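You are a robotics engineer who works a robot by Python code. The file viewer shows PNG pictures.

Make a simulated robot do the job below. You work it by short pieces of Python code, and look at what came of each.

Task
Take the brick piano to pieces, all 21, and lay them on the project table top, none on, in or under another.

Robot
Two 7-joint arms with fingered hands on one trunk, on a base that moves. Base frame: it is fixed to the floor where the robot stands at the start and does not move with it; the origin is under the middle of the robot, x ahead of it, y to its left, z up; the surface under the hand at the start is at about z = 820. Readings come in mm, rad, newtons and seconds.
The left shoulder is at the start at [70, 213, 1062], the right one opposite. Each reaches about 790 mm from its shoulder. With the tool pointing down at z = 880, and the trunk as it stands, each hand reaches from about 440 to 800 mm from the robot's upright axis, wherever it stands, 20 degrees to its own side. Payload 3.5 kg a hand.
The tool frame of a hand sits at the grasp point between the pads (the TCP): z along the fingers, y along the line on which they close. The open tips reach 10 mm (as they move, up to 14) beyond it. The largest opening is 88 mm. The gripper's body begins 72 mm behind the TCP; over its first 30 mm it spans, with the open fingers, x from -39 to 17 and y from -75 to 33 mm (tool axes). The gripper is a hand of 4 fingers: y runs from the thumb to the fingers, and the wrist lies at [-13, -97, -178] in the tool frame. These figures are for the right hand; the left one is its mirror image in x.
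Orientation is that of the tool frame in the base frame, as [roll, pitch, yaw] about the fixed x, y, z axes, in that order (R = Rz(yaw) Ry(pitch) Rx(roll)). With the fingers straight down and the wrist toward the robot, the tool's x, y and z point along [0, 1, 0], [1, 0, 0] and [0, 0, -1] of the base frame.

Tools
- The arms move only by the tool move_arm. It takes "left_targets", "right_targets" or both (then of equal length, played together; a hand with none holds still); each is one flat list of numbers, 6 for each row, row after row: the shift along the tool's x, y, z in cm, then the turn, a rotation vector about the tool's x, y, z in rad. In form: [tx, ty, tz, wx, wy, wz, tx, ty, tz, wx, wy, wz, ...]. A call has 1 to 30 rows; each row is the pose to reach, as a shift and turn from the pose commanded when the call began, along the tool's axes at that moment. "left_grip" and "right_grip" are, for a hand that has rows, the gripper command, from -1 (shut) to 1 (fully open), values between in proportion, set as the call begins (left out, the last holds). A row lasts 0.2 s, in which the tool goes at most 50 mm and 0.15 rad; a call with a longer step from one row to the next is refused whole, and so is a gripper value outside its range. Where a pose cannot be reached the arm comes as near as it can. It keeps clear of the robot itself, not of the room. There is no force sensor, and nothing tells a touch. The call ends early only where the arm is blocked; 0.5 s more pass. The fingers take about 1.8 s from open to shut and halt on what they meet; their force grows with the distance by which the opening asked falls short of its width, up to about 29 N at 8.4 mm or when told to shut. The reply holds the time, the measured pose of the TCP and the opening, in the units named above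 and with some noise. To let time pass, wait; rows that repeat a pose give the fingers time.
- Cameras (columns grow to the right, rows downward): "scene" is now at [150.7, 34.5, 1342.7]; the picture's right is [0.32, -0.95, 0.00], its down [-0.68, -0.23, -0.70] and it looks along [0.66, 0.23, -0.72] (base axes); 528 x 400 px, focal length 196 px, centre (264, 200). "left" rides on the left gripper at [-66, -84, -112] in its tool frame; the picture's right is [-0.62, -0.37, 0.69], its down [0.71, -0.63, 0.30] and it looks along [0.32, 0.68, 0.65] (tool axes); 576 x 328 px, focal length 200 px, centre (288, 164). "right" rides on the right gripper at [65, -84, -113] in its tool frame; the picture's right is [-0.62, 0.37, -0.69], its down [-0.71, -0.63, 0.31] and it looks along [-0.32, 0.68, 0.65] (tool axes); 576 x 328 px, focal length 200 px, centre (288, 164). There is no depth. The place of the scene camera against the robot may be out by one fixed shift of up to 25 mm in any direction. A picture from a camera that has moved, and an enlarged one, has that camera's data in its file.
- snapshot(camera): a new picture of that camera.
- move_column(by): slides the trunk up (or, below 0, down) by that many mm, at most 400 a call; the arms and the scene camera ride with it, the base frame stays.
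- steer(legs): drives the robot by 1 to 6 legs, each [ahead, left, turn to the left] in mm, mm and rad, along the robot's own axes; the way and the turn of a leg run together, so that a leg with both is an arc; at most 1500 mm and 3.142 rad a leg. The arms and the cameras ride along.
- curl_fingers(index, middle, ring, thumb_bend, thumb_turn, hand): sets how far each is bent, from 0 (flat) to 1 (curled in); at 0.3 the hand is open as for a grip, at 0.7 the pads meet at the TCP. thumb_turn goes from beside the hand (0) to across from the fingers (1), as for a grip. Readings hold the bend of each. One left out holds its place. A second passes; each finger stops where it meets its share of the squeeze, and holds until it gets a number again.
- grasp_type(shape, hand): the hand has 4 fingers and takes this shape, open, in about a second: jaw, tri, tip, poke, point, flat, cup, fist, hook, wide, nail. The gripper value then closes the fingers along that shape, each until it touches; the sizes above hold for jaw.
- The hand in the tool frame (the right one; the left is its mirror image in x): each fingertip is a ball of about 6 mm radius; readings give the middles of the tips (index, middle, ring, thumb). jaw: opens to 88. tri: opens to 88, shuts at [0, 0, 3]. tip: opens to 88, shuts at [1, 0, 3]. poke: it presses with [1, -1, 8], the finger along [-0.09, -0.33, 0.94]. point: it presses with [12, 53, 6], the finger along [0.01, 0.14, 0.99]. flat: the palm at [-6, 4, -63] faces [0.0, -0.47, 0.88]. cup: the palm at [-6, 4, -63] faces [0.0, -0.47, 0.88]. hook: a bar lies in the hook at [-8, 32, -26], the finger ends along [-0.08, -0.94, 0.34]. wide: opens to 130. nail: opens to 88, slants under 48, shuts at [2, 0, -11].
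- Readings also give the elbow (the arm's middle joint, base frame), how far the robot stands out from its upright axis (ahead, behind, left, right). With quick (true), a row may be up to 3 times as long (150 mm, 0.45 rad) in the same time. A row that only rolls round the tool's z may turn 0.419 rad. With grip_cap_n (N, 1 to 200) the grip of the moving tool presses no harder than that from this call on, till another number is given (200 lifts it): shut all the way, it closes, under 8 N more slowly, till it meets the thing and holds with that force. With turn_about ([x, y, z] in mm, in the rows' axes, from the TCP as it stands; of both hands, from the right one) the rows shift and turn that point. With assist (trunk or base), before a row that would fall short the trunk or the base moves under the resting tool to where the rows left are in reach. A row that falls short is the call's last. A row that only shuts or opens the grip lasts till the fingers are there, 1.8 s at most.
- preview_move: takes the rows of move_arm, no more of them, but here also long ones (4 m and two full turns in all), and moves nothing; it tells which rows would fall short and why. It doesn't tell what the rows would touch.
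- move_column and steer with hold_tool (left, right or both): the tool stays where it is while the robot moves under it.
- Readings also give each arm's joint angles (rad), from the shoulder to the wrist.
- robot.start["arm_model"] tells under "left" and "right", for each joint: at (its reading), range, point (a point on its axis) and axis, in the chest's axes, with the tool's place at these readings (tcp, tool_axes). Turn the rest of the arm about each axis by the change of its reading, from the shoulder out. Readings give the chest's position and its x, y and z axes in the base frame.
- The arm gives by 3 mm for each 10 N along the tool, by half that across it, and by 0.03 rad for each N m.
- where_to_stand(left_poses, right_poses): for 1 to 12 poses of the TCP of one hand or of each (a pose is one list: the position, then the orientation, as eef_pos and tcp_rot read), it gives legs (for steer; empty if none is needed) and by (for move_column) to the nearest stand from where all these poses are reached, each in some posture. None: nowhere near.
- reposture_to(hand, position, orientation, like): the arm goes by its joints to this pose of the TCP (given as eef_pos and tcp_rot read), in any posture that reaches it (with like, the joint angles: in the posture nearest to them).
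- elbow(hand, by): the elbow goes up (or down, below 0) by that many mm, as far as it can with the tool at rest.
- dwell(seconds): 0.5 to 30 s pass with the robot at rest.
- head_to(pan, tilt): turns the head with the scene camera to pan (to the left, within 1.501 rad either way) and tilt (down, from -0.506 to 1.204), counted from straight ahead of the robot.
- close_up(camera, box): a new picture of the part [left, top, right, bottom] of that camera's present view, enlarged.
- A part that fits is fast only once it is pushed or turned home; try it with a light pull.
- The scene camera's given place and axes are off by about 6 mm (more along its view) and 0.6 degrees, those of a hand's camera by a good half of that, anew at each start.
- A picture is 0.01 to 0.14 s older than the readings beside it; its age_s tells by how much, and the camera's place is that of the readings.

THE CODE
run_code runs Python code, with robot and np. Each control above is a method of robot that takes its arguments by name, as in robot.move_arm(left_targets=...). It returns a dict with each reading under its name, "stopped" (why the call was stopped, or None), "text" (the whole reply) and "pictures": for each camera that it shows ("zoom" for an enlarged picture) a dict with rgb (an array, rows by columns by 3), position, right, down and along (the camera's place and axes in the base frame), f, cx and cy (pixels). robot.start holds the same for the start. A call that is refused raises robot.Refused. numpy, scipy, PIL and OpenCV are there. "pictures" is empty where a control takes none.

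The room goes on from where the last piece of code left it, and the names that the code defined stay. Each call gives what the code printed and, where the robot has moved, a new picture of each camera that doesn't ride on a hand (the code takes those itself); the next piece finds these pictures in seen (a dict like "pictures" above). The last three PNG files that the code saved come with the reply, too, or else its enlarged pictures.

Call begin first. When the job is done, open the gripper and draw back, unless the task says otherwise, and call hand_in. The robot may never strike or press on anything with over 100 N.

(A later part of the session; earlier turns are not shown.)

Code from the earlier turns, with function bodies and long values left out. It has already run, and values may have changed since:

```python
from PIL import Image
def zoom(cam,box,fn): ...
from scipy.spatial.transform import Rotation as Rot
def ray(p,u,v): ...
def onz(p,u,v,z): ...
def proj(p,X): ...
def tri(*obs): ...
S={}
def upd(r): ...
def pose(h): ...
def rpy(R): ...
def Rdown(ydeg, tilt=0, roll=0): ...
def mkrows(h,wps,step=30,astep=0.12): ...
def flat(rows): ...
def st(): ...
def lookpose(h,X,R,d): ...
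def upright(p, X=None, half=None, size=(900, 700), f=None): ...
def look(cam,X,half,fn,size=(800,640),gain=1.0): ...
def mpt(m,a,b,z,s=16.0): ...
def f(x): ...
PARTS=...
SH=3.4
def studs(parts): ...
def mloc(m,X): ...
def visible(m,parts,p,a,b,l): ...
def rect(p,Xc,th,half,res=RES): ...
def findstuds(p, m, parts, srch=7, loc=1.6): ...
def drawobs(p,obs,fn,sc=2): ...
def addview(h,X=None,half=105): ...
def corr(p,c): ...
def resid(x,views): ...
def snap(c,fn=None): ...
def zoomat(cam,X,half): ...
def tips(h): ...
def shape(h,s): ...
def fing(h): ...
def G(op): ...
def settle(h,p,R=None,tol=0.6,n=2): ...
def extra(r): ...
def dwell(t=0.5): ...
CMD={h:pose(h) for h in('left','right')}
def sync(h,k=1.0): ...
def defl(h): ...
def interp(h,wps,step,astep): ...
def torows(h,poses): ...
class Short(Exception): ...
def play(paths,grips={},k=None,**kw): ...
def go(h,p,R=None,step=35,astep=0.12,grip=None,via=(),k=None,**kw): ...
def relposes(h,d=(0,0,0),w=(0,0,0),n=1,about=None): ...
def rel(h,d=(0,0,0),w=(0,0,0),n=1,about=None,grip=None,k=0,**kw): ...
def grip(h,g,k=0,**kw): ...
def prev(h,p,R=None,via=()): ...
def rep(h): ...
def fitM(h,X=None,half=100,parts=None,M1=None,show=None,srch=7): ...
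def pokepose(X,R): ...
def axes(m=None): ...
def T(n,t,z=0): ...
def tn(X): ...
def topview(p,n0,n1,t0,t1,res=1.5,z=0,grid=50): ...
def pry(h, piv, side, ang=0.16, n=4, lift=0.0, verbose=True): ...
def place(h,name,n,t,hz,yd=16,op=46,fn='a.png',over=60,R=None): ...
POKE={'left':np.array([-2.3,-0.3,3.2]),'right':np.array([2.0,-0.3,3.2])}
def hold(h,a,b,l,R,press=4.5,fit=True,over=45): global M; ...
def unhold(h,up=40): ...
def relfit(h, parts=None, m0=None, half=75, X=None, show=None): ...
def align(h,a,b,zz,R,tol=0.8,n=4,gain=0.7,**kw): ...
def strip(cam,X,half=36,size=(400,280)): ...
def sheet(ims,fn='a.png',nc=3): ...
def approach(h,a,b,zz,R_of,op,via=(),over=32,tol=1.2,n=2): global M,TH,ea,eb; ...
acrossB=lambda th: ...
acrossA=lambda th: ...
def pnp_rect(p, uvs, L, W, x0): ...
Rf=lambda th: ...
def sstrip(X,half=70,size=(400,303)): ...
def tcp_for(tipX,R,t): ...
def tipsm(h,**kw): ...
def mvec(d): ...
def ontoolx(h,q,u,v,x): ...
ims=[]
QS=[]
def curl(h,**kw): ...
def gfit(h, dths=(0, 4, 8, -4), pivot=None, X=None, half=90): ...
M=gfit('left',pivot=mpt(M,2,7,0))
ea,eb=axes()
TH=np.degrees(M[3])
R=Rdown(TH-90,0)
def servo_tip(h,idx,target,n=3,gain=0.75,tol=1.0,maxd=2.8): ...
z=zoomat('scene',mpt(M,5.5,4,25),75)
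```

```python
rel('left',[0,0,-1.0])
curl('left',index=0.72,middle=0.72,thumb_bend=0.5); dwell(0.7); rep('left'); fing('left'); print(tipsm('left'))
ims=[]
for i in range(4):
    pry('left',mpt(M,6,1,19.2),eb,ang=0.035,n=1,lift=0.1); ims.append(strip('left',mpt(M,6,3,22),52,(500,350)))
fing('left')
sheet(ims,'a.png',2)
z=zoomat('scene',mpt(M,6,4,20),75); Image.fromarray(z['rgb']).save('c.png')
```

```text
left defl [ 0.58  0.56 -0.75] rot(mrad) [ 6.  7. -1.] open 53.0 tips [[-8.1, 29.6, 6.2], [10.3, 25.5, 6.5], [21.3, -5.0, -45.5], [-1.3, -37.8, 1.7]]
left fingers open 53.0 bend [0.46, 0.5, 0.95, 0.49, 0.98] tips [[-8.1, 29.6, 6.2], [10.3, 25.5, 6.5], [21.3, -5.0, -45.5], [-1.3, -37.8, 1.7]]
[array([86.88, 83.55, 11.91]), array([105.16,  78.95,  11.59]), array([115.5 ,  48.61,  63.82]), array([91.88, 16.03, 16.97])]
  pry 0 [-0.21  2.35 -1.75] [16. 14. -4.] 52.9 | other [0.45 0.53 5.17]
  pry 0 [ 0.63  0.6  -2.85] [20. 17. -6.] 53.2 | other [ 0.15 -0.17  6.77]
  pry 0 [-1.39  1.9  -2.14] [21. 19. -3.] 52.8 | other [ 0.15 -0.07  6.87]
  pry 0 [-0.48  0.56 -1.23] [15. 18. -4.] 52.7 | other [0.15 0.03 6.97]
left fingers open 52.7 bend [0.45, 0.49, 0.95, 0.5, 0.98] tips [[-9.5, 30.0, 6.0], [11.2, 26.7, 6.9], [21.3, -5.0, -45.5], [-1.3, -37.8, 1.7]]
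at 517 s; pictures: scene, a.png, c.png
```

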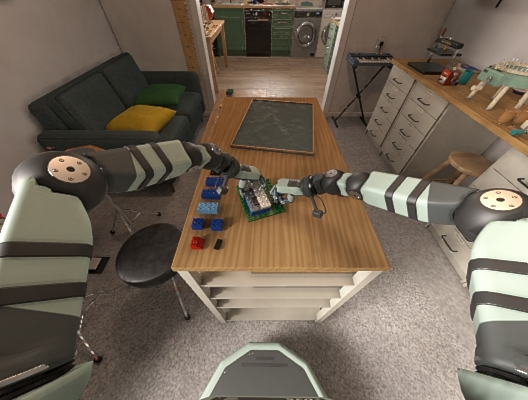

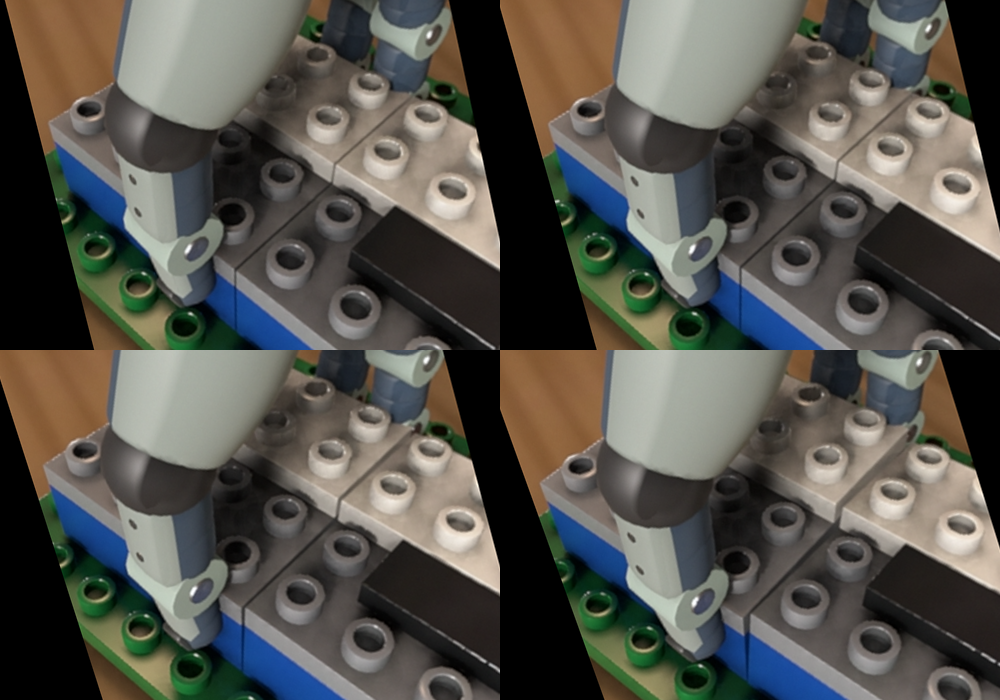

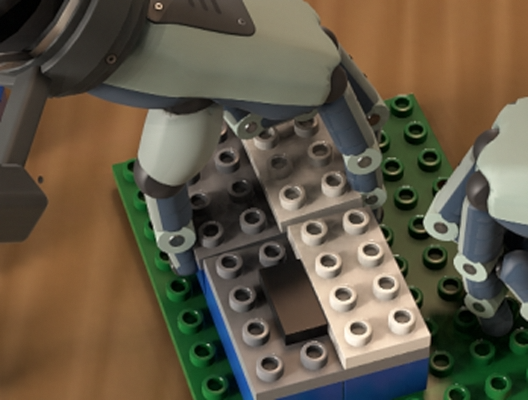

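```python
qa=look('left',mpt(M,5.5,1,12),32,'a.png',gain=1.6,size=(700,560))
qb=look('right',mpt(M,5,4,12),35,'b.png',gain=1.8,size=(700,560))
z=zoomat('scene',mpt(M,6,2,12),42); Image.fromarray(z['rgb']).save('c.png')
```

```text
at 517 s; pictures: a.png, b.png, c.png
```

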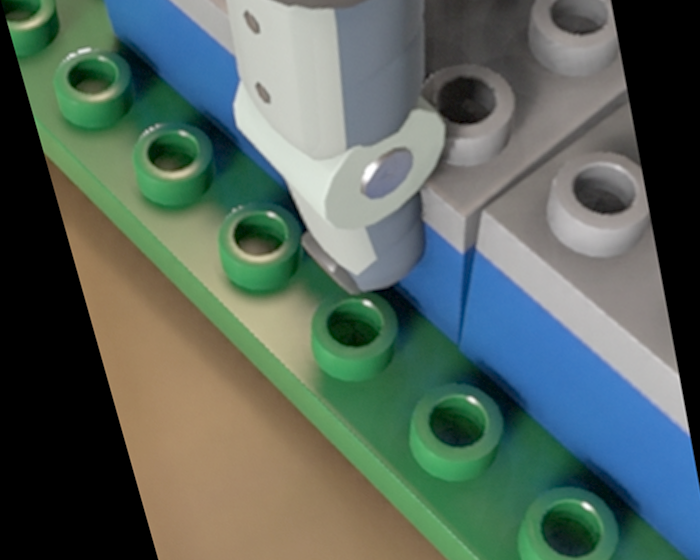

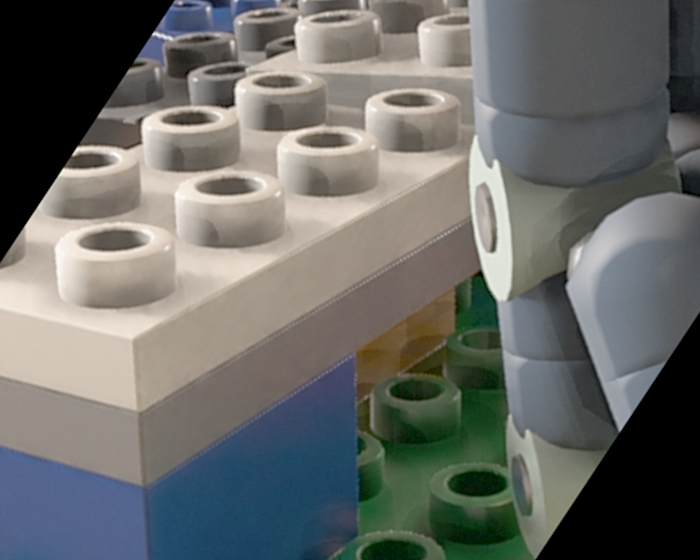

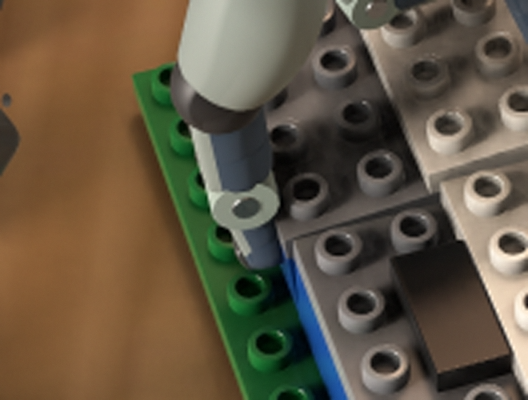

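```python
Xb=mpt(M,5.3,1.2,15); ims=[]
rel('left',eb*3.0,n=2); rep('left'); print(defl('right')[0]); ims.append(strip('left',Xb,28,(400,300)))
for i in range(2):
    pry('left',mpt(M,6,1,19.2),eb,ang=0.02,n=1,lift=-0.2); rel('left',eb*1.2); rep('left'); print(defl('right')[0]); ims.append(strip('left',Xb,28,(400,300)))
sheet(ims,'a.png',3)
```

```text
left defl [-1.25  1.71 -2.53] rot(mrad) [16. 15. -4.] open 52.8 tips [[-9.5, 30.0, 6.0], [9.9, 27.4, 7.1], [21.3, -5.0, -45.5], [-1.3, -37.8, 1.7]]
[ 0.45 -0.27  6.97]
  pry 0 [ 1.33  2.61 -1.54] [10.  1. -4.] 52.1 | other [ 0.15 -0.67  6.47]
left defl [ 1.09  3.45 -1.24] rot(mrad) [ 8. -0. -4.] open 52.1 tips [[-8.7, 29.0, 5.9], [9.9, 26.0, 7.4], [21.3, -5.0, -45.5], [-1.3, -37.8, 1.7]]
[ 1.25 -0.17  5.57]
  pry 0 [ 0.27  2.73 -0.57] [ 7.  3. -4.] 52.1 | other [ 1.55 -0.27  5.37]
left defl [ 0.03  3.37 -0.77] rot(mrad) [ 6.  4. -6.] open 51.9 tips [[-8.2, 29.1, 6.3], [11.0, 25.1, 7.3], [21.3, -5.0, -45.5], [-1.3, -37.8, 1.7]]
[ 1.65 -0.47  5.37]
at 520 s; pictures: scene, a.png
```

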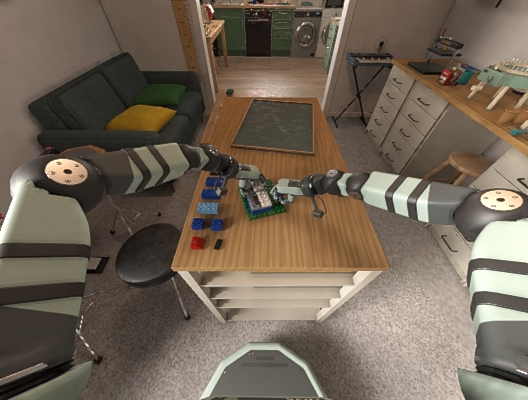

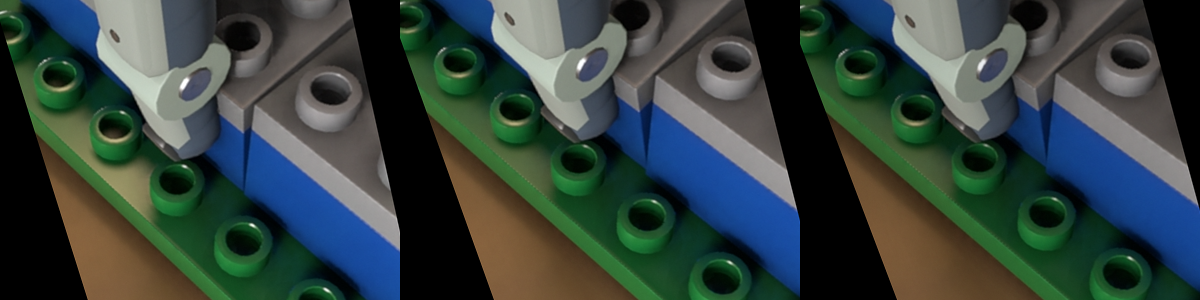

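```python
pry('left',mpt(M,6,1,19.2),-eb,ang=0.18,n=4,lift=-0.5)
ims=[strip('left',Xb,28,(400,300))]
curl('left',index=0.38,middle=0.38,thumb_bend=0.3); fing('left'); rep('left'); sync('left',0.8)
rel('left',[0,0,45],n=4,k=0.7); shape('left','tri')
M=gfit('left',dths=(0,-3,3,-6),pivot=mpt(M,2,7,0)); ea,eb=axes(); TH=np.degrees(M[3])
ims.append(strip('left',mpt(M,5.3,1.2,15),28,(400,300))); ims.append(strip('right',mpt(M,5,4.5,25),28,(400,300)))
sheet(ims,'a.png',3)
```

```text
  pry 0 [ 1.35  2.8  -0.3 ] [  2.   1. -10.] 51.8 | other [ 1.65 -0.27  5.57]
  pry 1 [ 1.33  1.95 -0.91] [ 1. -3. -5.] 51.0 | other [ 1.05 -0.57  4.97]
  pry 2 [ 0.88  1.42 -1.92] [-1. -4. -7.] 51.0 | other [ 0.85 -0.47  5.07]
  pry 3 [0.68 2.21 0.77] [-2. -3. -6.] 50.8 | other [ 0.75 -0.57  4.97]
left fingers open 82.2 bend [0.34, 0.38, 0.95, 0.33, 0.99] tips [[-6.5, 44.2, 3.8], [10.9, 40.9, 4.3], [21.3, -5.0, -45.5], [2.2, -52.9, -0.2]]
left defl [ 2.28  1.31 -0.43] rot(mrad) [5. 1. 4.] open 82.2 tips [[-6.5, 44.2, 3.8], [10.9, 40.9, 4.3], [21.3, -5.0, -45.5], [2.2, -52.9, -0.2]]
0 1 | -3 0 | 3 2 | -6 9 | fit left 33 med res 0.17 centre shift [-0.02 -8.34  0.  ] dth 1.25 th 33.7
at 528 s; pictures: scene, a.png
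```

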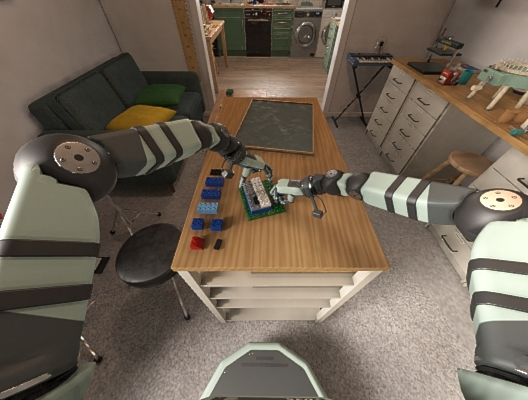

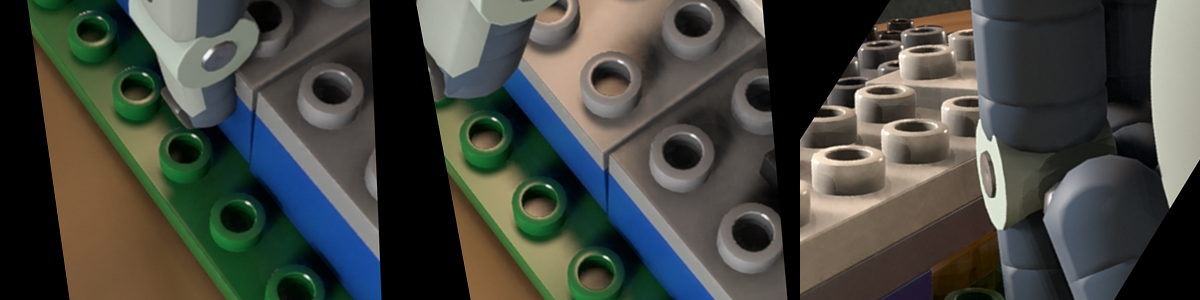

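```python
M=fitM('left'); ea,eb=axes(); TH=np.degrees(M[3]); print('holder',mloc(M,tips('right')[0])-[32,112,6],defl('right')[0])
rel('left',[0,0,12],k=0.5); shape('left','poke')
RL=Rdown(-30,20); X=mpt(M,8,4,32+6)
go('left',X+[0,0,20]-RL@POKE['left'],RL,step=20); dwell()
t=servo_tip('left',0,[128,64,45],n=3)
for i in range(7):
    rel('left',[0,0,-2.5]); t=tipsm('left'); d=defl('left')[0]; print(t[0],d)
    if d[2]>8: break
ims=[strip('left',mpt(M,5.3,1.2,15),28,(400,300)),strip('right',mpt(M,5,4.5,25),28,(400,300))]
rel('left',[0,0,40],n=4,k=0.7)
ims.append(strip('left',mpt(M,6,3,25),45,(400,300))); sheet(ims,'a.png',3)
```

```text
fit left 34 med res 0.15 centre shift [-0.02  0.06  0.  ] dth 0.01 th 33.7
holder [ 0.14 -0.72 -1.16] [ 0.65 -0.37  5.07]
  tip [129.07  65.93  58.43] thumb [117.37  54.14  91.79] defl [-0.27 -0.65  0.02]
  tip [125.74  67.89  48.39] thumb [114.05  56.07  81.73] defl [ 0.09 -0.56  0.61]
  tip [126.66  65.96  45.33] thumb [115.05  54.1   78.69] defl [ 0.3  -1.33 -0.15]
[126.73  64.55  43.13] [ 1.2  -0.83  0.05]
few studs 0
Traceback (most recent call last):
  File "code85", line 8, in <module>
    rel('left',[0,0,-2.5]); t=tipsm('left'); d=defl('left')[0]; print(t[0],d)
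                              ~~~~~^^^^^^^^
  File "code74", line 3, in tipsm
    m=relfit(h,**kw)[0]; t=[mloc(m,x) for x in tips(h)]; return t
      ~~~~~~~~~~~~~~^^^
TypeError: 'NoneType' object is not subscriptable
at 538 s; pictures: scene, 1335_zoom.png, 1338_zoom.png, 1341_zoom.png
```

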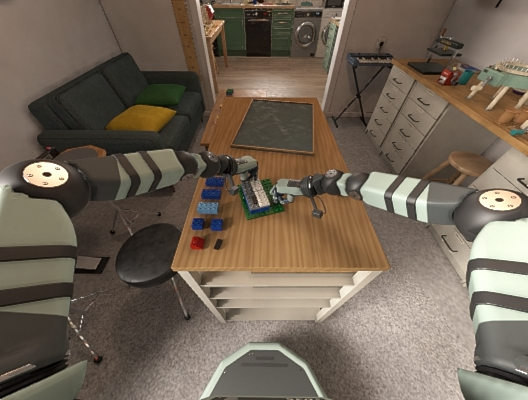

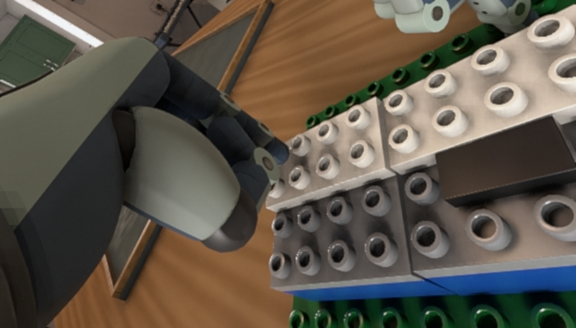

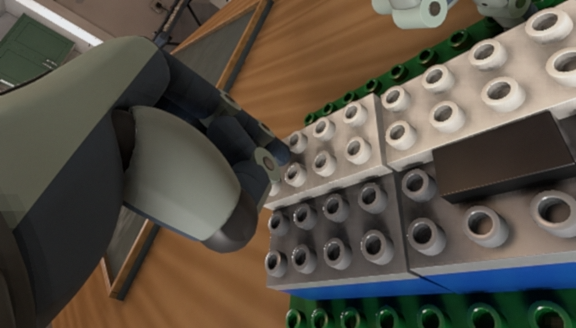

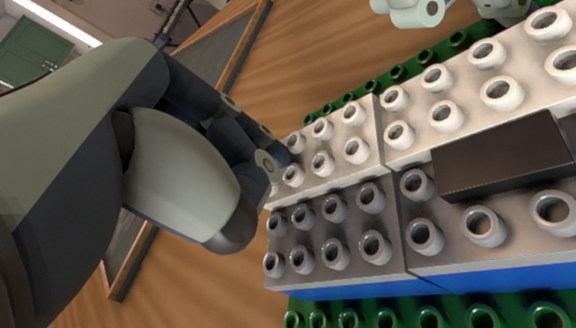

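```python
for i in range(7):
    rel('left',[0,0,-2.5]); d=defl('left')[0]; print(mloc(M,tips('left')[0]),d)
    if d[2]>8: break
ims=[strip('left',mpt(M,5.3,1.2,15),28,(400,300)),strip('right',mpt(M,5,4.5,25),28,(400,300))]
rel('left',[0,0,40],n=4,k=0.7)
ims.append(strip('left',mpt(M,6,3,25),45,(400,300))); sheet(ims,'a.png',3)
```

```text
[130.57  60.05  40.9 ] [ 1.1  -1.23  2.95]
[130.74  60.16  39.3 ] [ 1.3  -1.23  3.85]
[130.35  60.74  38.29] [ 1.8  -1.53  5.85]
[129.7  62.6  35.9] [ 1.5  -2.63  5.45]
[130.93  63.9   36.58] [ 1.5  -2.83  8.35]
at 543 s; pictures: scene, a.png
```

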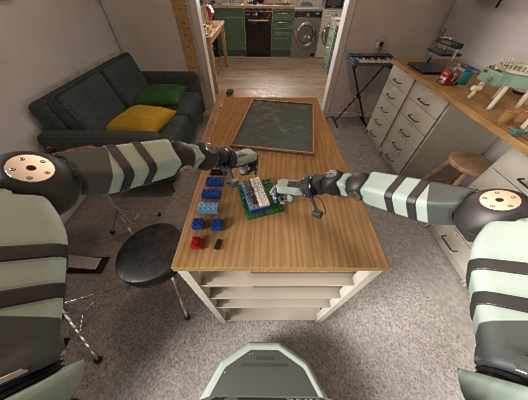

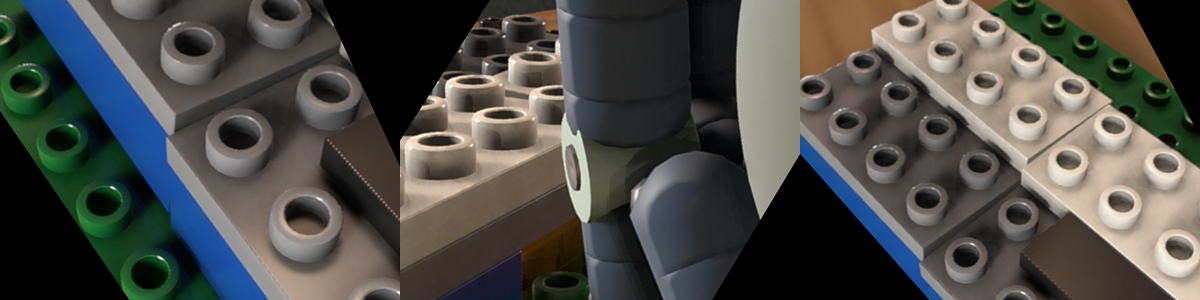

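```python
def press(h,a,b,zs,R,lim=8,over=14):
    X=mpt(M,a,b,zs+6)
    go(h,X+[0,0,over]-R@POKE[h],R,step=15,via=[(X+[0,0,over+14]-R@POKE[h],R)]); dwell()
    r=relfit(h)
    if r is not None:
        t=mloc(r[0],tips(h)[0]); rel(h,mvec([a*16-t[0],b*16-t[1],0])*0.8+[0,0,-(over-6)],n=2)
    else: rel(h,[0,0,-(over-6)],n=2)
    for i in range(9):
        rel(h,[0,0,-2.5]); d=defl(h)[0]
        if d[2]>lim: break
    print('press',mloc(M,tips(h)[0]),d)
    rel(h,[0,0,28],n=3,k=0.7)
press('left',7,2,25.6,RL,lim=9)
ims=[strip('left',mpt(M,6,3,25),45,(500,375)),strip('right',mpt(M,5,4.5,25),28,(500,375))]; sheet(ims,'a.png',2)
```

```text
press [116.96  29.57  32.94] [2.01 0.09 9.31]
at 551 s; pictures: scene, a.png
```

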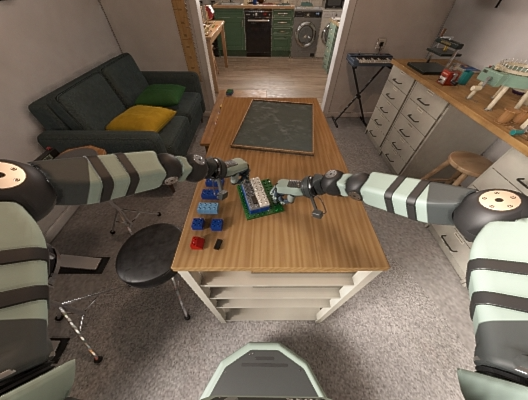

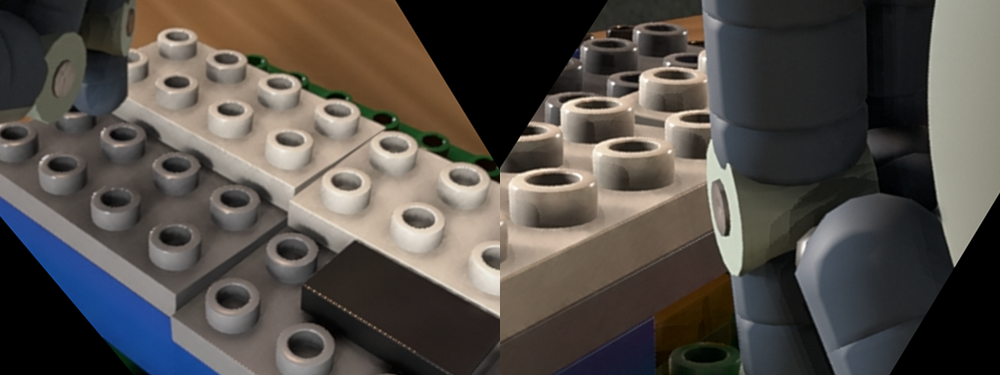

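```python
press('left',6,2,27,RL,lim=10)
ims=[strip('left',mpt(M,6,2,18),45,(500,375)),strip('right',mpt(M,5,4.5,25),28,(500,375)),sstrip(mpt(M,6,3,20),60,(500,375))]; sheet(ims,'a.png',3)
```

```text
press [99.28 29.59 33.37] [ 2.98 -1.46 13.65]
at 559 s; pictures: scene, a.png
```

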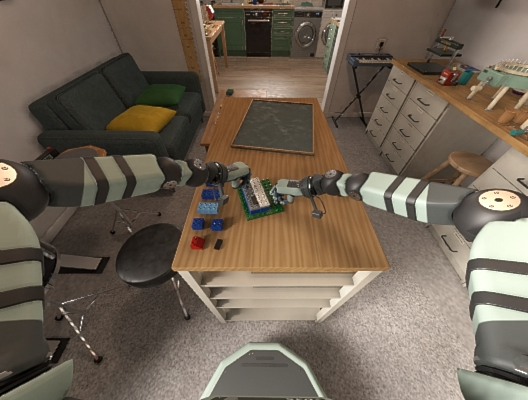

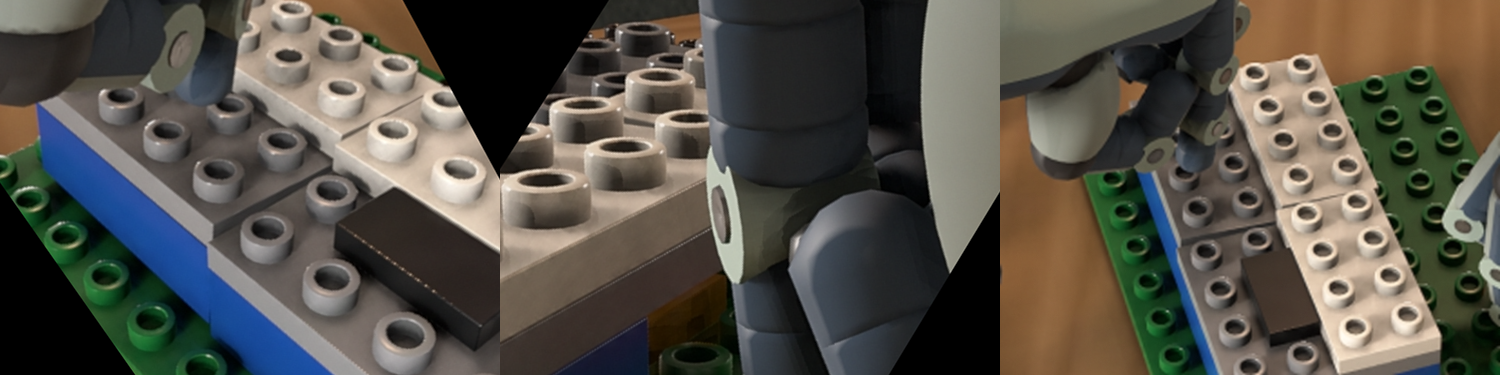

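```python
rel('left',[0,0,25],n=2,k=0.5); shape('left','tri')
FAR={k:PARTS[k] for k in ('gf','wf','b1f','legf')}
for k in FAR: PARTS[k]=PARTS[k][:6]+(0,)
Rf=lambda th:Rdown(th-90,1)
m=approach('left',8,3,17.5,Rf,78,tol=1.0,n=3,over=38)
print([mloc(m,t) for t in tips('left')],defl('left')[0])
grip('left',-1,grip_cap_n=200); rep('left')
ims=[]
for i in range(3):
    pry('left',mpt(M,7,1,2),eb,ang=0.05,n=1,lift=0.8); ims.append(strip('left',mpt(M,6.5,2.5,18),52,(400,300)))
for i in range(3):
    rel('left',np.array([0,0,2.5])+ea*0.3); rep('left'); ims.append(strip('left',mpt(M,6.5,2.5,18),52,(400,300)))
sheet(ims,'a.png',3)
```

```text
fit left 27 med res 0.16 centre shift [-1.2   7.29  0.  ] dth 1.21 th 34.9
  align left studs 10 res 0.28 err [-0.15 -0.47  1.11] dz_model -0.2 yaw 35.1
  align left studs 12 res 0.24 err [ 0.61 -0.4  -1.18] dz_model 0.1 yaw 35.0
  align left studs 12 res 0.30 err [1.07 1.87 1.13] dz_model 0.8 yaw 34.9
[array([118.62,  93.41,  12.5 ]), array([133.12,  94.25,  13.44]), array([146.03,  41.97,  63.01]), array([126.29,   2.57,  12.99])] [ 0.12 -0.5  -1.38]
left defl [ 0.12 -0.4  -1.58] rot(mrad) [8. 3. 3.] open 50.8 tips [[-8.2, 35.3, 3.5], [7.4, 35.3, 3.6], [21.2, -6.2, -50.5], [-0.3, -34.1, 3.4]]
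  pry 0 [-0.38  1.28 -2.11] [10.  5.  3.] 50.0 | other [-0.85  1.83  6.17]
  pry 0 [ 0.58  0.37 -1.8 ] [7. 4. 0.] 49.8 | other [0.15 0.43 4.87]
  pry 0 [ 0.61  0.57 -2.32] [-1.  1.  2.] 49.4 | other [0.25 0.23 5.17]
left defl [ 0.87 -0.   -1.42] rot(mrad) [0. 1. 0.] open 49.1 tips [[-8.2, 35.3, 3.5], [7.4, 35.3, 3.6], [21.9, -3.8, -54.7], [-0.3, -34.1, 3.4]]
left defl [ 0.22  0.42 -2.82] rot(mrad) [0. 1. 0.] open 49.1 tips [[-8.2, 35.3, 3.5], [7.4, 35.3, 3.6], [21.9, -3.8, -54.7], [-0.3, -34.1, 3.4]]
left defl [-0.62 -0.75 -2.22] rot(mrad) [-2. -0.  3.] open 49.1 tips [[-8.2, 35.3, 3.5], [7.4, 35.3, 3.6], [21.9, -3.8, -54.7], [-0.3, -34.1, 3.4]]
at 574 s; pictures: scene, a.png
```

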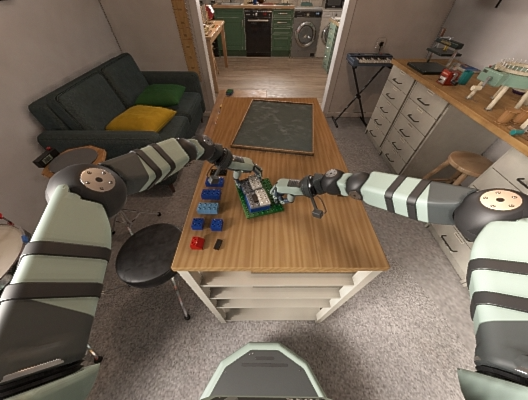

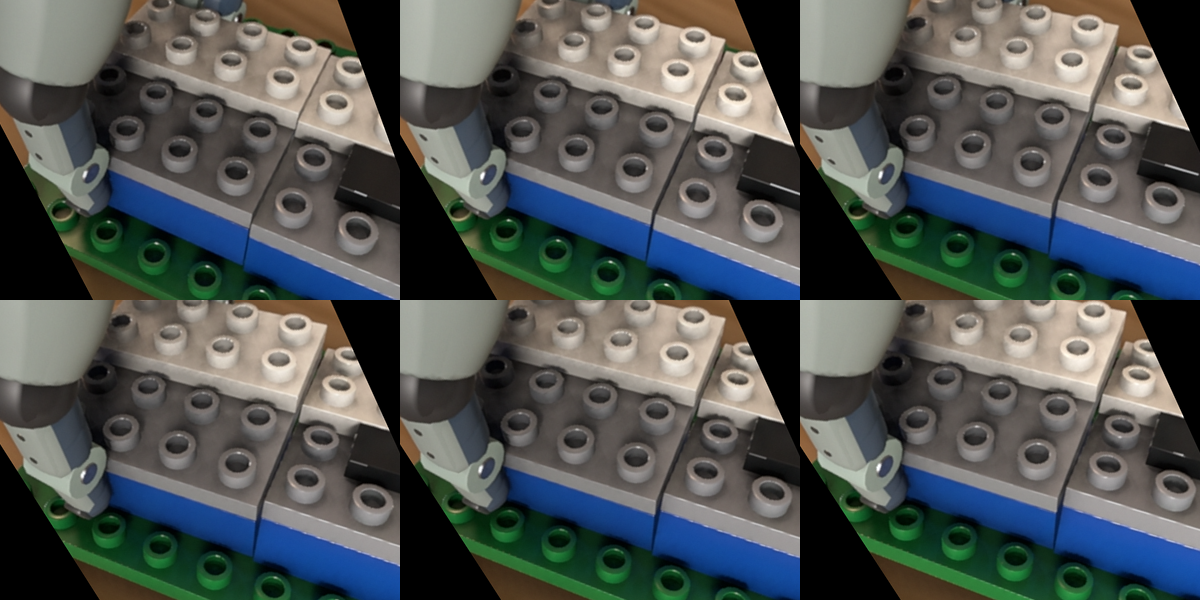

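```python
rel('left',np.array([0,0,12.])+ea*3,n=4); rep('left')
rel('left',np.array([0,0,14.])+ea*14,n=3,k=0.6,grip=-1,grip_cap_n=18)
for k in FAR: del PARTS[k]
print(tn(mpt(M,10,0,0)),tn(mpt(M,10,8,0)),tn(mpt(M,0,0,0)),tn(mpt(M,0,8,0)))
Rp=Rdown(-30,1); prev('left',T(778,112,16),Rp,via=[(T(778,112,50),Rp)])
look('left',pose('left')[0]-[0,0,10],75,'a.png',gain=1.3,size=(600,480));
```

```text
left defl [ 0.62  0.54 -1.22] rot(mrad) [-1.  1.  3.] open 49.0 tips [[-7.0, 36.2, 4.7], [5.7, 35.9, 3.7], [21.9, -3.8, -54.7], [0.9, -33.2, 3.7]]
[706.66 153.62   7.55] [748.18  32.54   7.55] [555.32 101.72   7.55] [596.83 -19.36   7.55]
left hand would fall short: row 3, 4, 5 (row 3: the arm is stretched; short by 8.0 mm and 0.035 rad; no clear posture reaches the last pose from here; it does with the base 100.0 mm ahead and 0.0 to the left; it does with the tool turned by [0.14, -0.506, 0.0] rad about the base axes; with assist the robot looks for a place from which the rows are in reach)
at 576 s; pictures: scene, a.png
```

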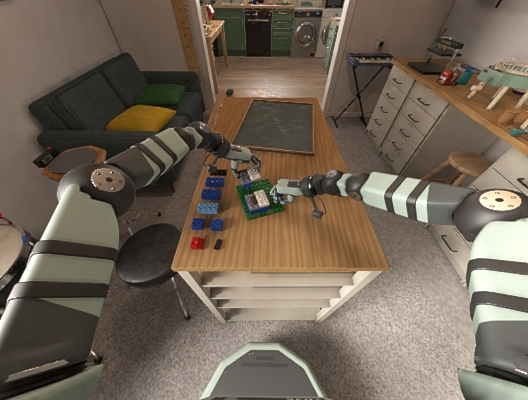

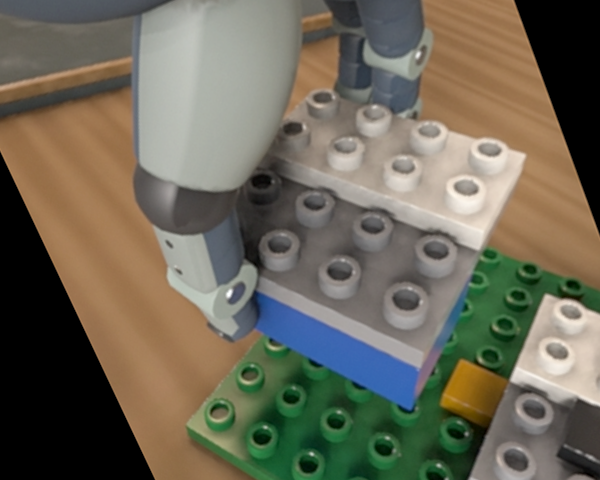

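```python
Rp=Rdown(-54,1); X=T(503,72,0)
prev('left',X+[0,0,15],Rp,via=[(CMD['left'][0]+[0,0,25],Rp),(X+[0,0,80],Rp)])
go('left',X+[0,0,80],Rp,via=[(CMD['left'][0]+[0,0,25],Rp)],step=25)
go('left',X+[0,0,22],Rp,step=15)
for i in range(6):
    rel('left',[0,0,-2]); d=defl('left')[0]; print(tn(CMD['left'][0]),d)
    if d[2]>1.6: break
grip('left',G(70)); grip('left',G(80)); rel('left',[0,0,60],n=3,k=0.6)
look('left',X+[0,0,15],70,'a.png',gain=1.3,size=(600,480));
```

```text
every row is in reach
[503.21  72.92  19.23] [-0.02 -0.9  -0.53]
[503.21  72.92  17.23] [ 1.18  0.4  -0.13]
[503.21  72.92  15.23] [ 0.08 -1.8   1.77]
at 586 s; pictures: scene, a.png
```

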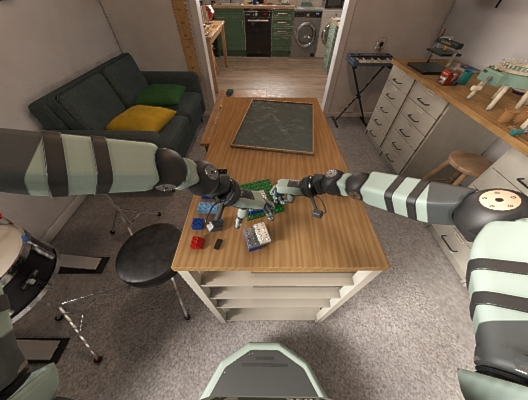

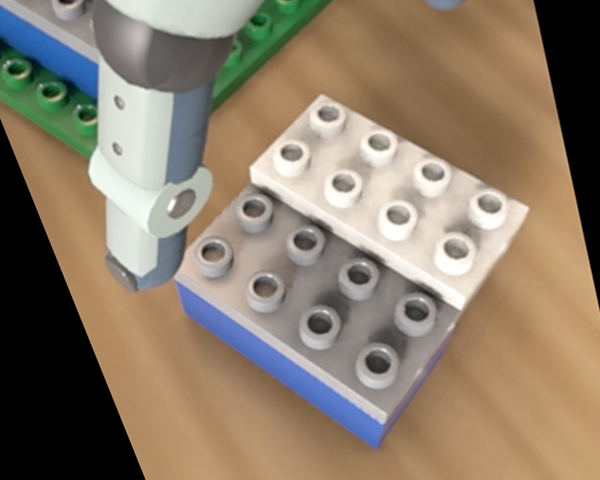

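```python
Rf=lambda th:Rdown(th,-0.5)
go('left',mpt(M,3,3.5,90),Rdown(20),via=[(T(540,100,110),Rdown(-25))],grip=G(76))
M=gfit('left',dths=(0,-3,3),pivot=mpt(M,2,7,0))
m=approach('left',3,4,31,Rf,76,tol=0.7,n=4,over=22)
print([mloc(m,t) for t in tips('left')],defl('left')[0]); print('holder',mloc(M,tips('right')[0])-[32,112,6],defl('right')[0])
sheet([strip('left',mpt(M,3,4,28),48,(500,375)),strip('right',mpt(M,2,4.5,28),36,(500,375))],'a.png',2)
```

```text
0 51 | -3 6 | 3 7 | fit left 53 med res 0.10 centre shift [-0.66 -1.94  0.  ] dth 0.26 th 35.2
fit left 32 med res 0.13 centre shift [-1.17 -0.17  0.  ] dth -0.04 th 35.1
  align left studs 23 res 0.12 err [-0.02 -0.02  0.28] dz_model 0.8 yaw 35.1
[array([91.79, 71.16, 25.9 ]), array([92.29, 56.36, 26.99]), array([41.66, 42.5 , 77.58]), array([ 4.01, 64.14, 29.54])] [0.61 0.53 0.43]
holder [-0.7   2.52 -0.46] [-0.45 -0.17  5.37]
at 592 s; pictures: scene, a.png
```

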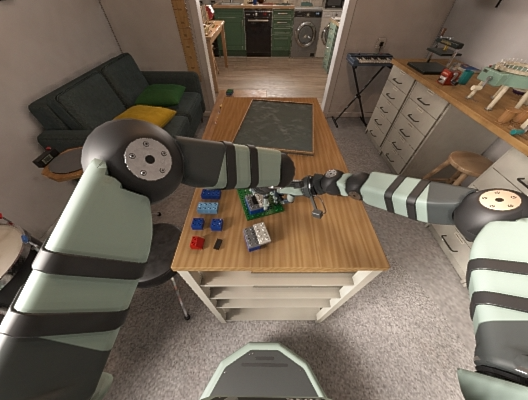

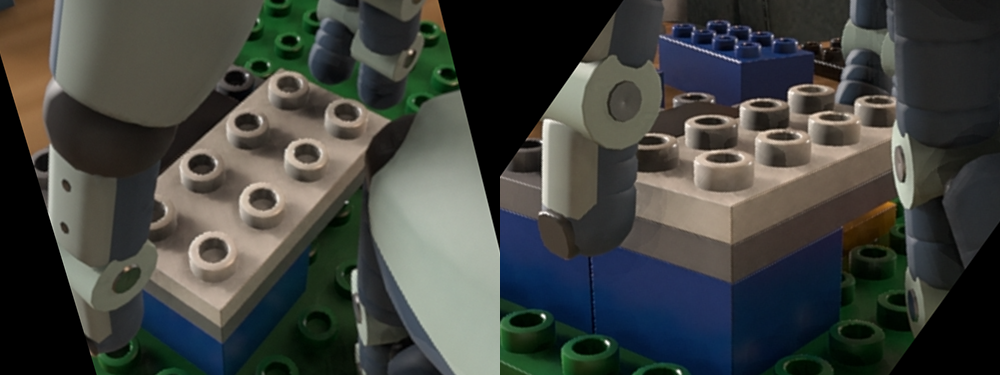

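```python
rel('left',[0,0,0.6]); grip('left',-1,grip_cap_n=200); rep('left'); print([mloc(M,t) for t in tips('left')])
Xb=mpt(M,1.6,4.5,26); ims=[strip('right',Xb,30,(400,280))]
for i in range(5):
    pry('left',mpt(M,5,4,25.6),-ea,ang=0.025,n=1,lift=0.1); ims.append(strip('right',Xb,30,(400,280)))
    if S['left_opening']<47: break
sheet(ims,'a.png',3)
```

```text
left defl [ 0.71  0.73 -0.97] rot(mrad) [ 1.  1. -0.] open 56.9 tips [[-7.3, 36.2, 3.4], [7.7, 35.8, 3.0], [21.1, -6.9, -48.2], [-0.5, -33.8, 2.3]]
[array([85.56, 71.23, 26.99]), array([85.16, 56.23, 27.42]), array([42.96, 42.93, 79.05]), array([15.57, 64.42, 28.77])]
  pry 0 [ 0.08 -0.16  2.84] [-0.  3.  4.] 46.7 | other [-0.35 -1.07  5.27]
at 595 s; pictures: scene, a.png
```

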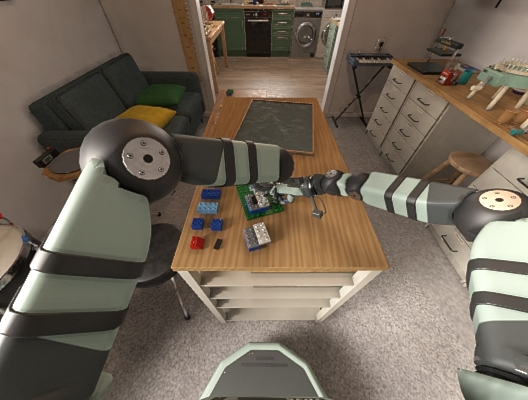

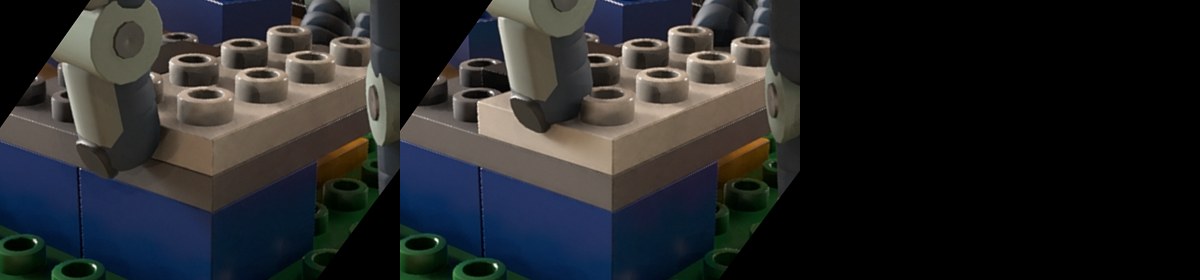

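```python
grip('left',G(76)); rel('left',[0,0,25],n=2,k=0.7)
unhold('right',24); hold('right',8,7,0,Rdown(88,24),over=24,press=5.5)
Rf=lambda th:Rdown(th,4.5)
m=approach('left',3,4,28.5,Rf,76,tol=0.7,n=4,over=22)
print([mloc(m,t) for t in tips('left')],defl('left')[0])
grip('left',-1,grip_cap_n=200); rep('left'); print(tipsm('left'))
Xb=mpt(M,4.6,4.5,26); ims=[strip('right',Xb,30,(400,280))]
for i in range(5):
    pry('left',mpt(M,1,4,25.6),ea,ang=0.022,n=1,lift=0.0); ims.append(strip('right',Xb,30,(400,280)))
    if S['left_opening']<48: break
sheet(ims,'a.png',3)
```

```text
few studs 2
hold right defl [-0.71  0.56  2.9 ] tip [ 0.45 -1.61 -3.65]
  err left [-0.3  -3.04  1.05]
few studs 2
few studs 4
Traceback (most recent call last):
  File "code94", line 6, in <module>
    print([mloc(m,t) for t in tips('left')],defl('left')[0])
           ~~~~^^^^^
  File "code10", line 19, in mloc
    th=m[3]; d=np.array(X)-np.array(m[:3])
       ~^^^
TypeError: 'NoneType' object is not subscriptable
at 605 s; pictures: scene, 1479_zoom.png, 1484_zoom.png, 1488_zoom.png
```

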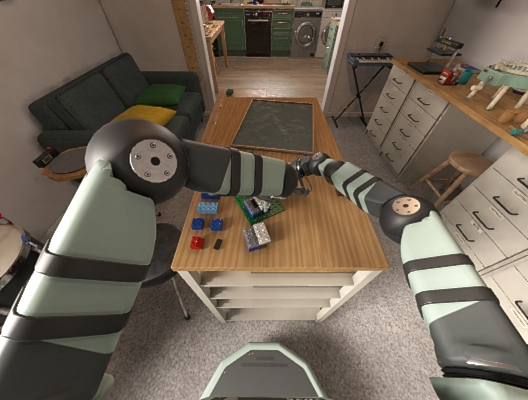

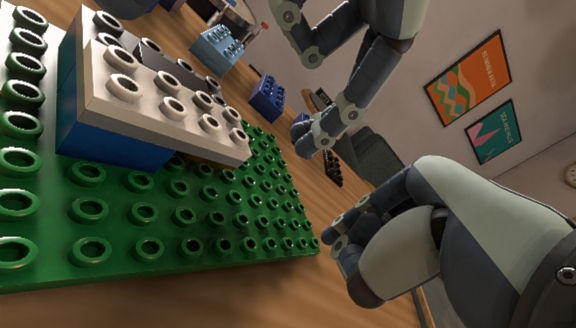

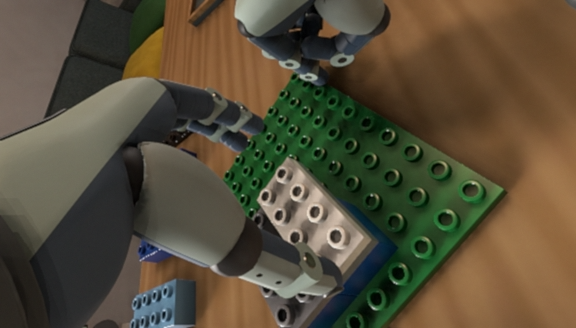

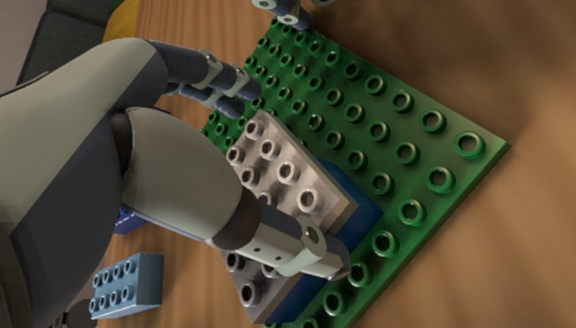

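```python
rel('left',[0,0,45],n=3,k=0.7); rel('right',np.array([0,0,35.])+eb*25,n=3,k=0.7)
zs=zoomat('scene',T(620,80,10),190); Image.fromarray(topview(zs,420,820,-120,300,1.8,z=7.5)).save('a.png')
def wide(h,parts,m0,dths,shifts,X=None,half=100,centre=(5,4)):
    z=zoomat(h,mpt(m0,*centre,10) if X is None else X,half); res=[]
    pv=mpt(m0,*centre,0)
    for d in dths:
        for sx,sy in shifts:
            m=m0.copy(); Rz=Rot.from_euler('z',np.radians(d)).as_matrix(); m[:3]=pv+Rz@(m0[:3]-pv)+[sx,sy,0]; m[3]+=np.radians(d)
            res.append((len(findstuds(z,m,parts,srch=6,loc=1.5)),d,sx,sy,m))
    res.sort(key=lambda r:-r[0]); print([r[:4] for r in res[:5]])
    return res[0][4]
ql=look('left',mpt(M,4,4,10),95,'b.png',gain=1.3,size=(700,560))
```

```text
at 608 s; pictures: scene, a.png, b.png
```

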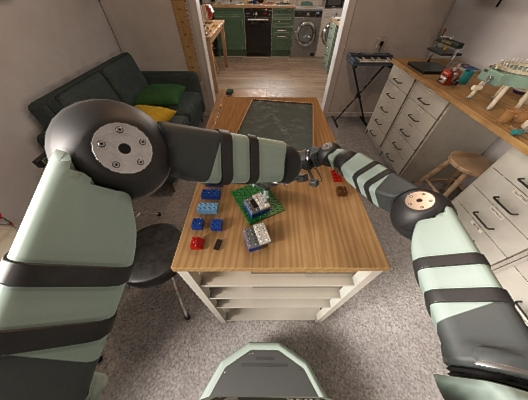

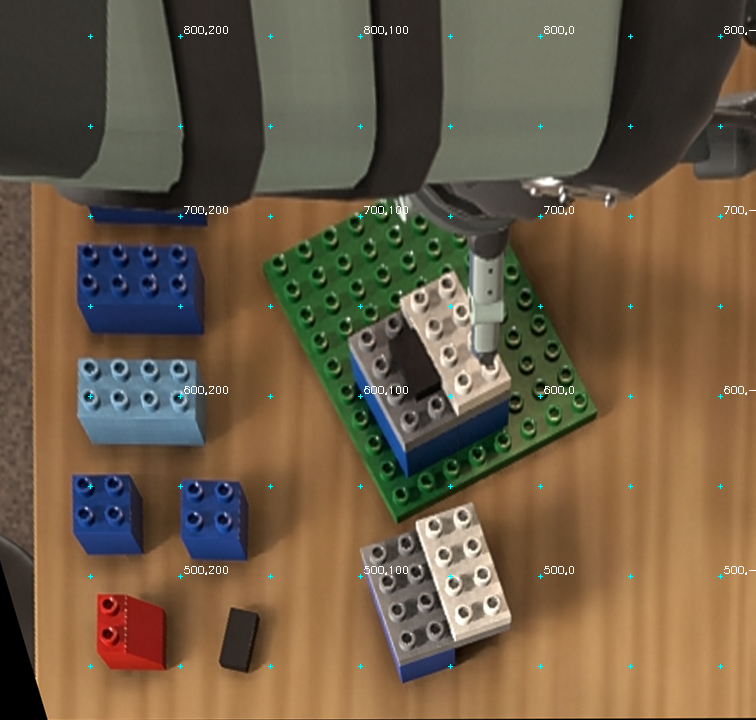

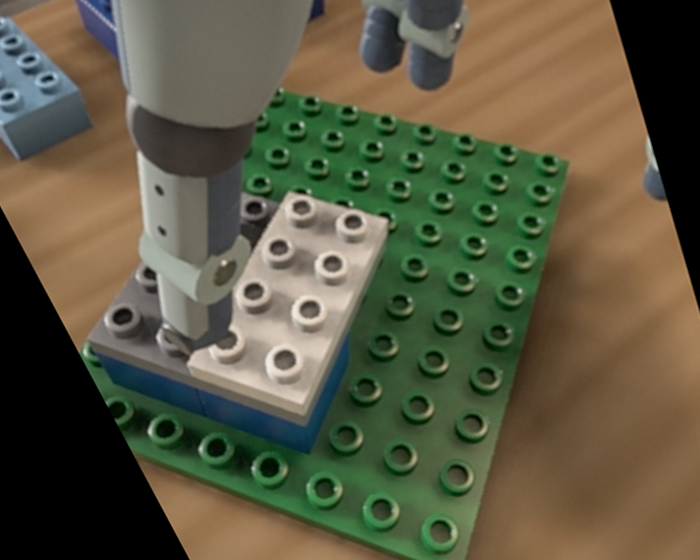

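```python
def from2(q,uv1,ab1,uv2,ab2,z,z0):
    X1=onz(q,*uv1,z); X2=onz(q,*uv2,z); d=X2-X1; dm=np.array(ab2)-np.array(ab1)
    th=np.arctan2(d[1],d[0])+np.arctan2(dm[1],dm[0]); m=np.array([0,0,z0,th])
    m[:2]=((X1+X2)/2-mpt(m,(ab1[0]+ab2[0])/2,(ab1[1]+ab2[1])/2,0))[:2]; print('len',np.linalg.norm(d),16*np.linalg.norm(dm),'th',np.degrees(th)); return m
_fitM=fitM
def fitM(h,**kw):
    m0=kw.get('M1',M); m=_fitM(h,**kw)
    if m is m0: raise Exception('fit failed')
    return m
M=from2(ql,(440,530),(.5,7.5),(548,160),(9.5,7.5),M[2]+SH,M[2]); M=fitM('left'); ea,eb=axes(); TH=np.degrees(M[3])
hold('right',8,7,0,Rdown(92,24),over=30,press=5.5)
Rf=lambda th:Rdown(th,4.5)
m=approach('left',3,4,28.5,Rf,76,tol=0.7,n=4,over=26)
print([mloc(m,t) for t in tips('left')],defl('left')[0])
sheet([strip('left',mpt(M,3,4,28),48,(500,375)),strip('right',mpt(M,4,4.5,28),40,(500,375))],'a.png',2)
```

```text
len 144.16176528383286 144.0 th 44.56967503735871
fit left 55 med res 0.14 centre shift [-0.39 -0.73  0.  ] dth 0.00 th 44.6
fit right 55 med res 0.32 centre shift [-0.37  1.73  0.  ] dth 0.05 th 44.6
hold right defl [0.09 1.68 3.  ] tip [ 2.49 -2.63 -3.68]
fit left 48 med res 0.29 centre shift [-0.51  0.37  0.  ] dth 0.69 th 45.3
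  align left studs 43 res 0.20 err [ 2.18 -0.63 -2.3 ] dz_model -1.4 yaw 45.3
  align left studs 40 res 0.20 err [-2.47  1.17  1.13] dz_model -0.2 yaw 45.2
  align left studs 43 res 0.12 err [1.05 0.94 0.93] dz_model -0.3 yaw 45.1
  align left studs 42 res 0.18 err [-0.2  -1.32 -0.31] dz_model -1.1 yaw 45.5
[array([92.81, 70.47, 29.48]), array([92.89, 56.27, 28.25]), array([40.02, 42.6 , 74.65]), array([ 4.75, 62.93, 22.24])] [ 1.07  0.59 -1.02]
at 618 s; pictures: scene, a.png
```

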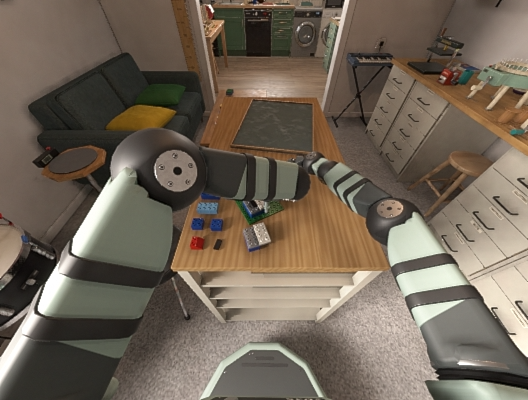

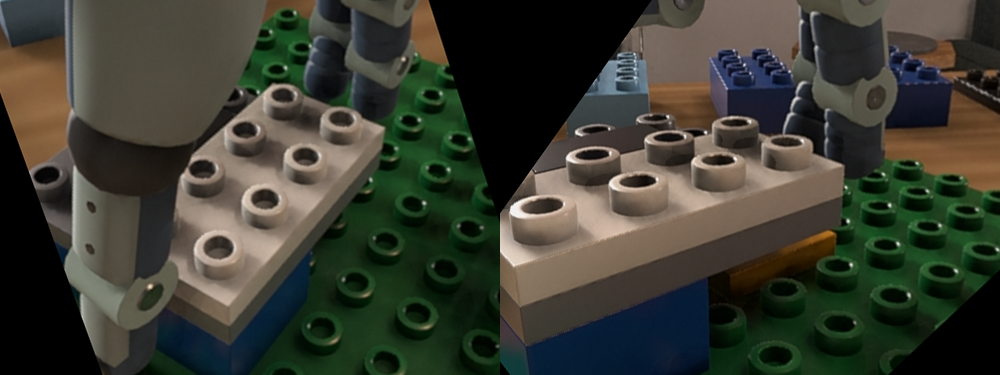

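```python
rel('left',[0,0,-1.0]); grip('left',-1,grip_cap_n=200); rep('left'); print(tipsm('left'))
Xb=mpt(M,3.6,4.7,26); ims=[strip('right',Xb,36,(400,280))]
for i in range(5):
    pry('left',mpt(M,1,4,25.6),ea,ang=0.022,n=1,lift=0.0); ims.append(strip('right',Xb,36,(400,280)))
    if S['left_opening']<48: break
sheet(ims,'a.png',3)
```

```text
left defl [-0.03  0.49 -0.72] rot(mrad) [-4.  6.  0.] open 57.0 tips [[-7.7, 34.0, 2.7], [7.1, 33.8, 1.7], [21.0, -4.6, -53.5], [-1.1, -34.5, 3.3]]
[array([80.69, 70.22, 26.42]), array([80.49, 55.42, 27.44]), array([38.31, 41.42, 79.77]), array([12.44, 63.28, 20.94])]
  pry 0 [-0.29 -0.17 -0.55] [-6. 11.  1.] 57.2 | other [-0.11  2.18  1.9 ]
  pry 0 [-0.54 -0.62 -0.97] [-6. 15.  4.] 55.5 | other [-0.11  2.08  2.1 ]
  pry 0 [-0.18 -1.06 -0.7 ] [-14.  18.   1.] 55.3 | other [-0.31  0.88  3.8 ]
  pry 0 [ 0.09 -1.09 -1.02] [-15.  19.   3.] 55.3 | other [-0.31  0.88  4.3 ]
  pry 0 [-0.72 -0.3  -1.74] [-13.  17.   2.] 55.2 | other [-1.01  1.68  5.5 ]
at 624 s; pictures: scene, a.png
```

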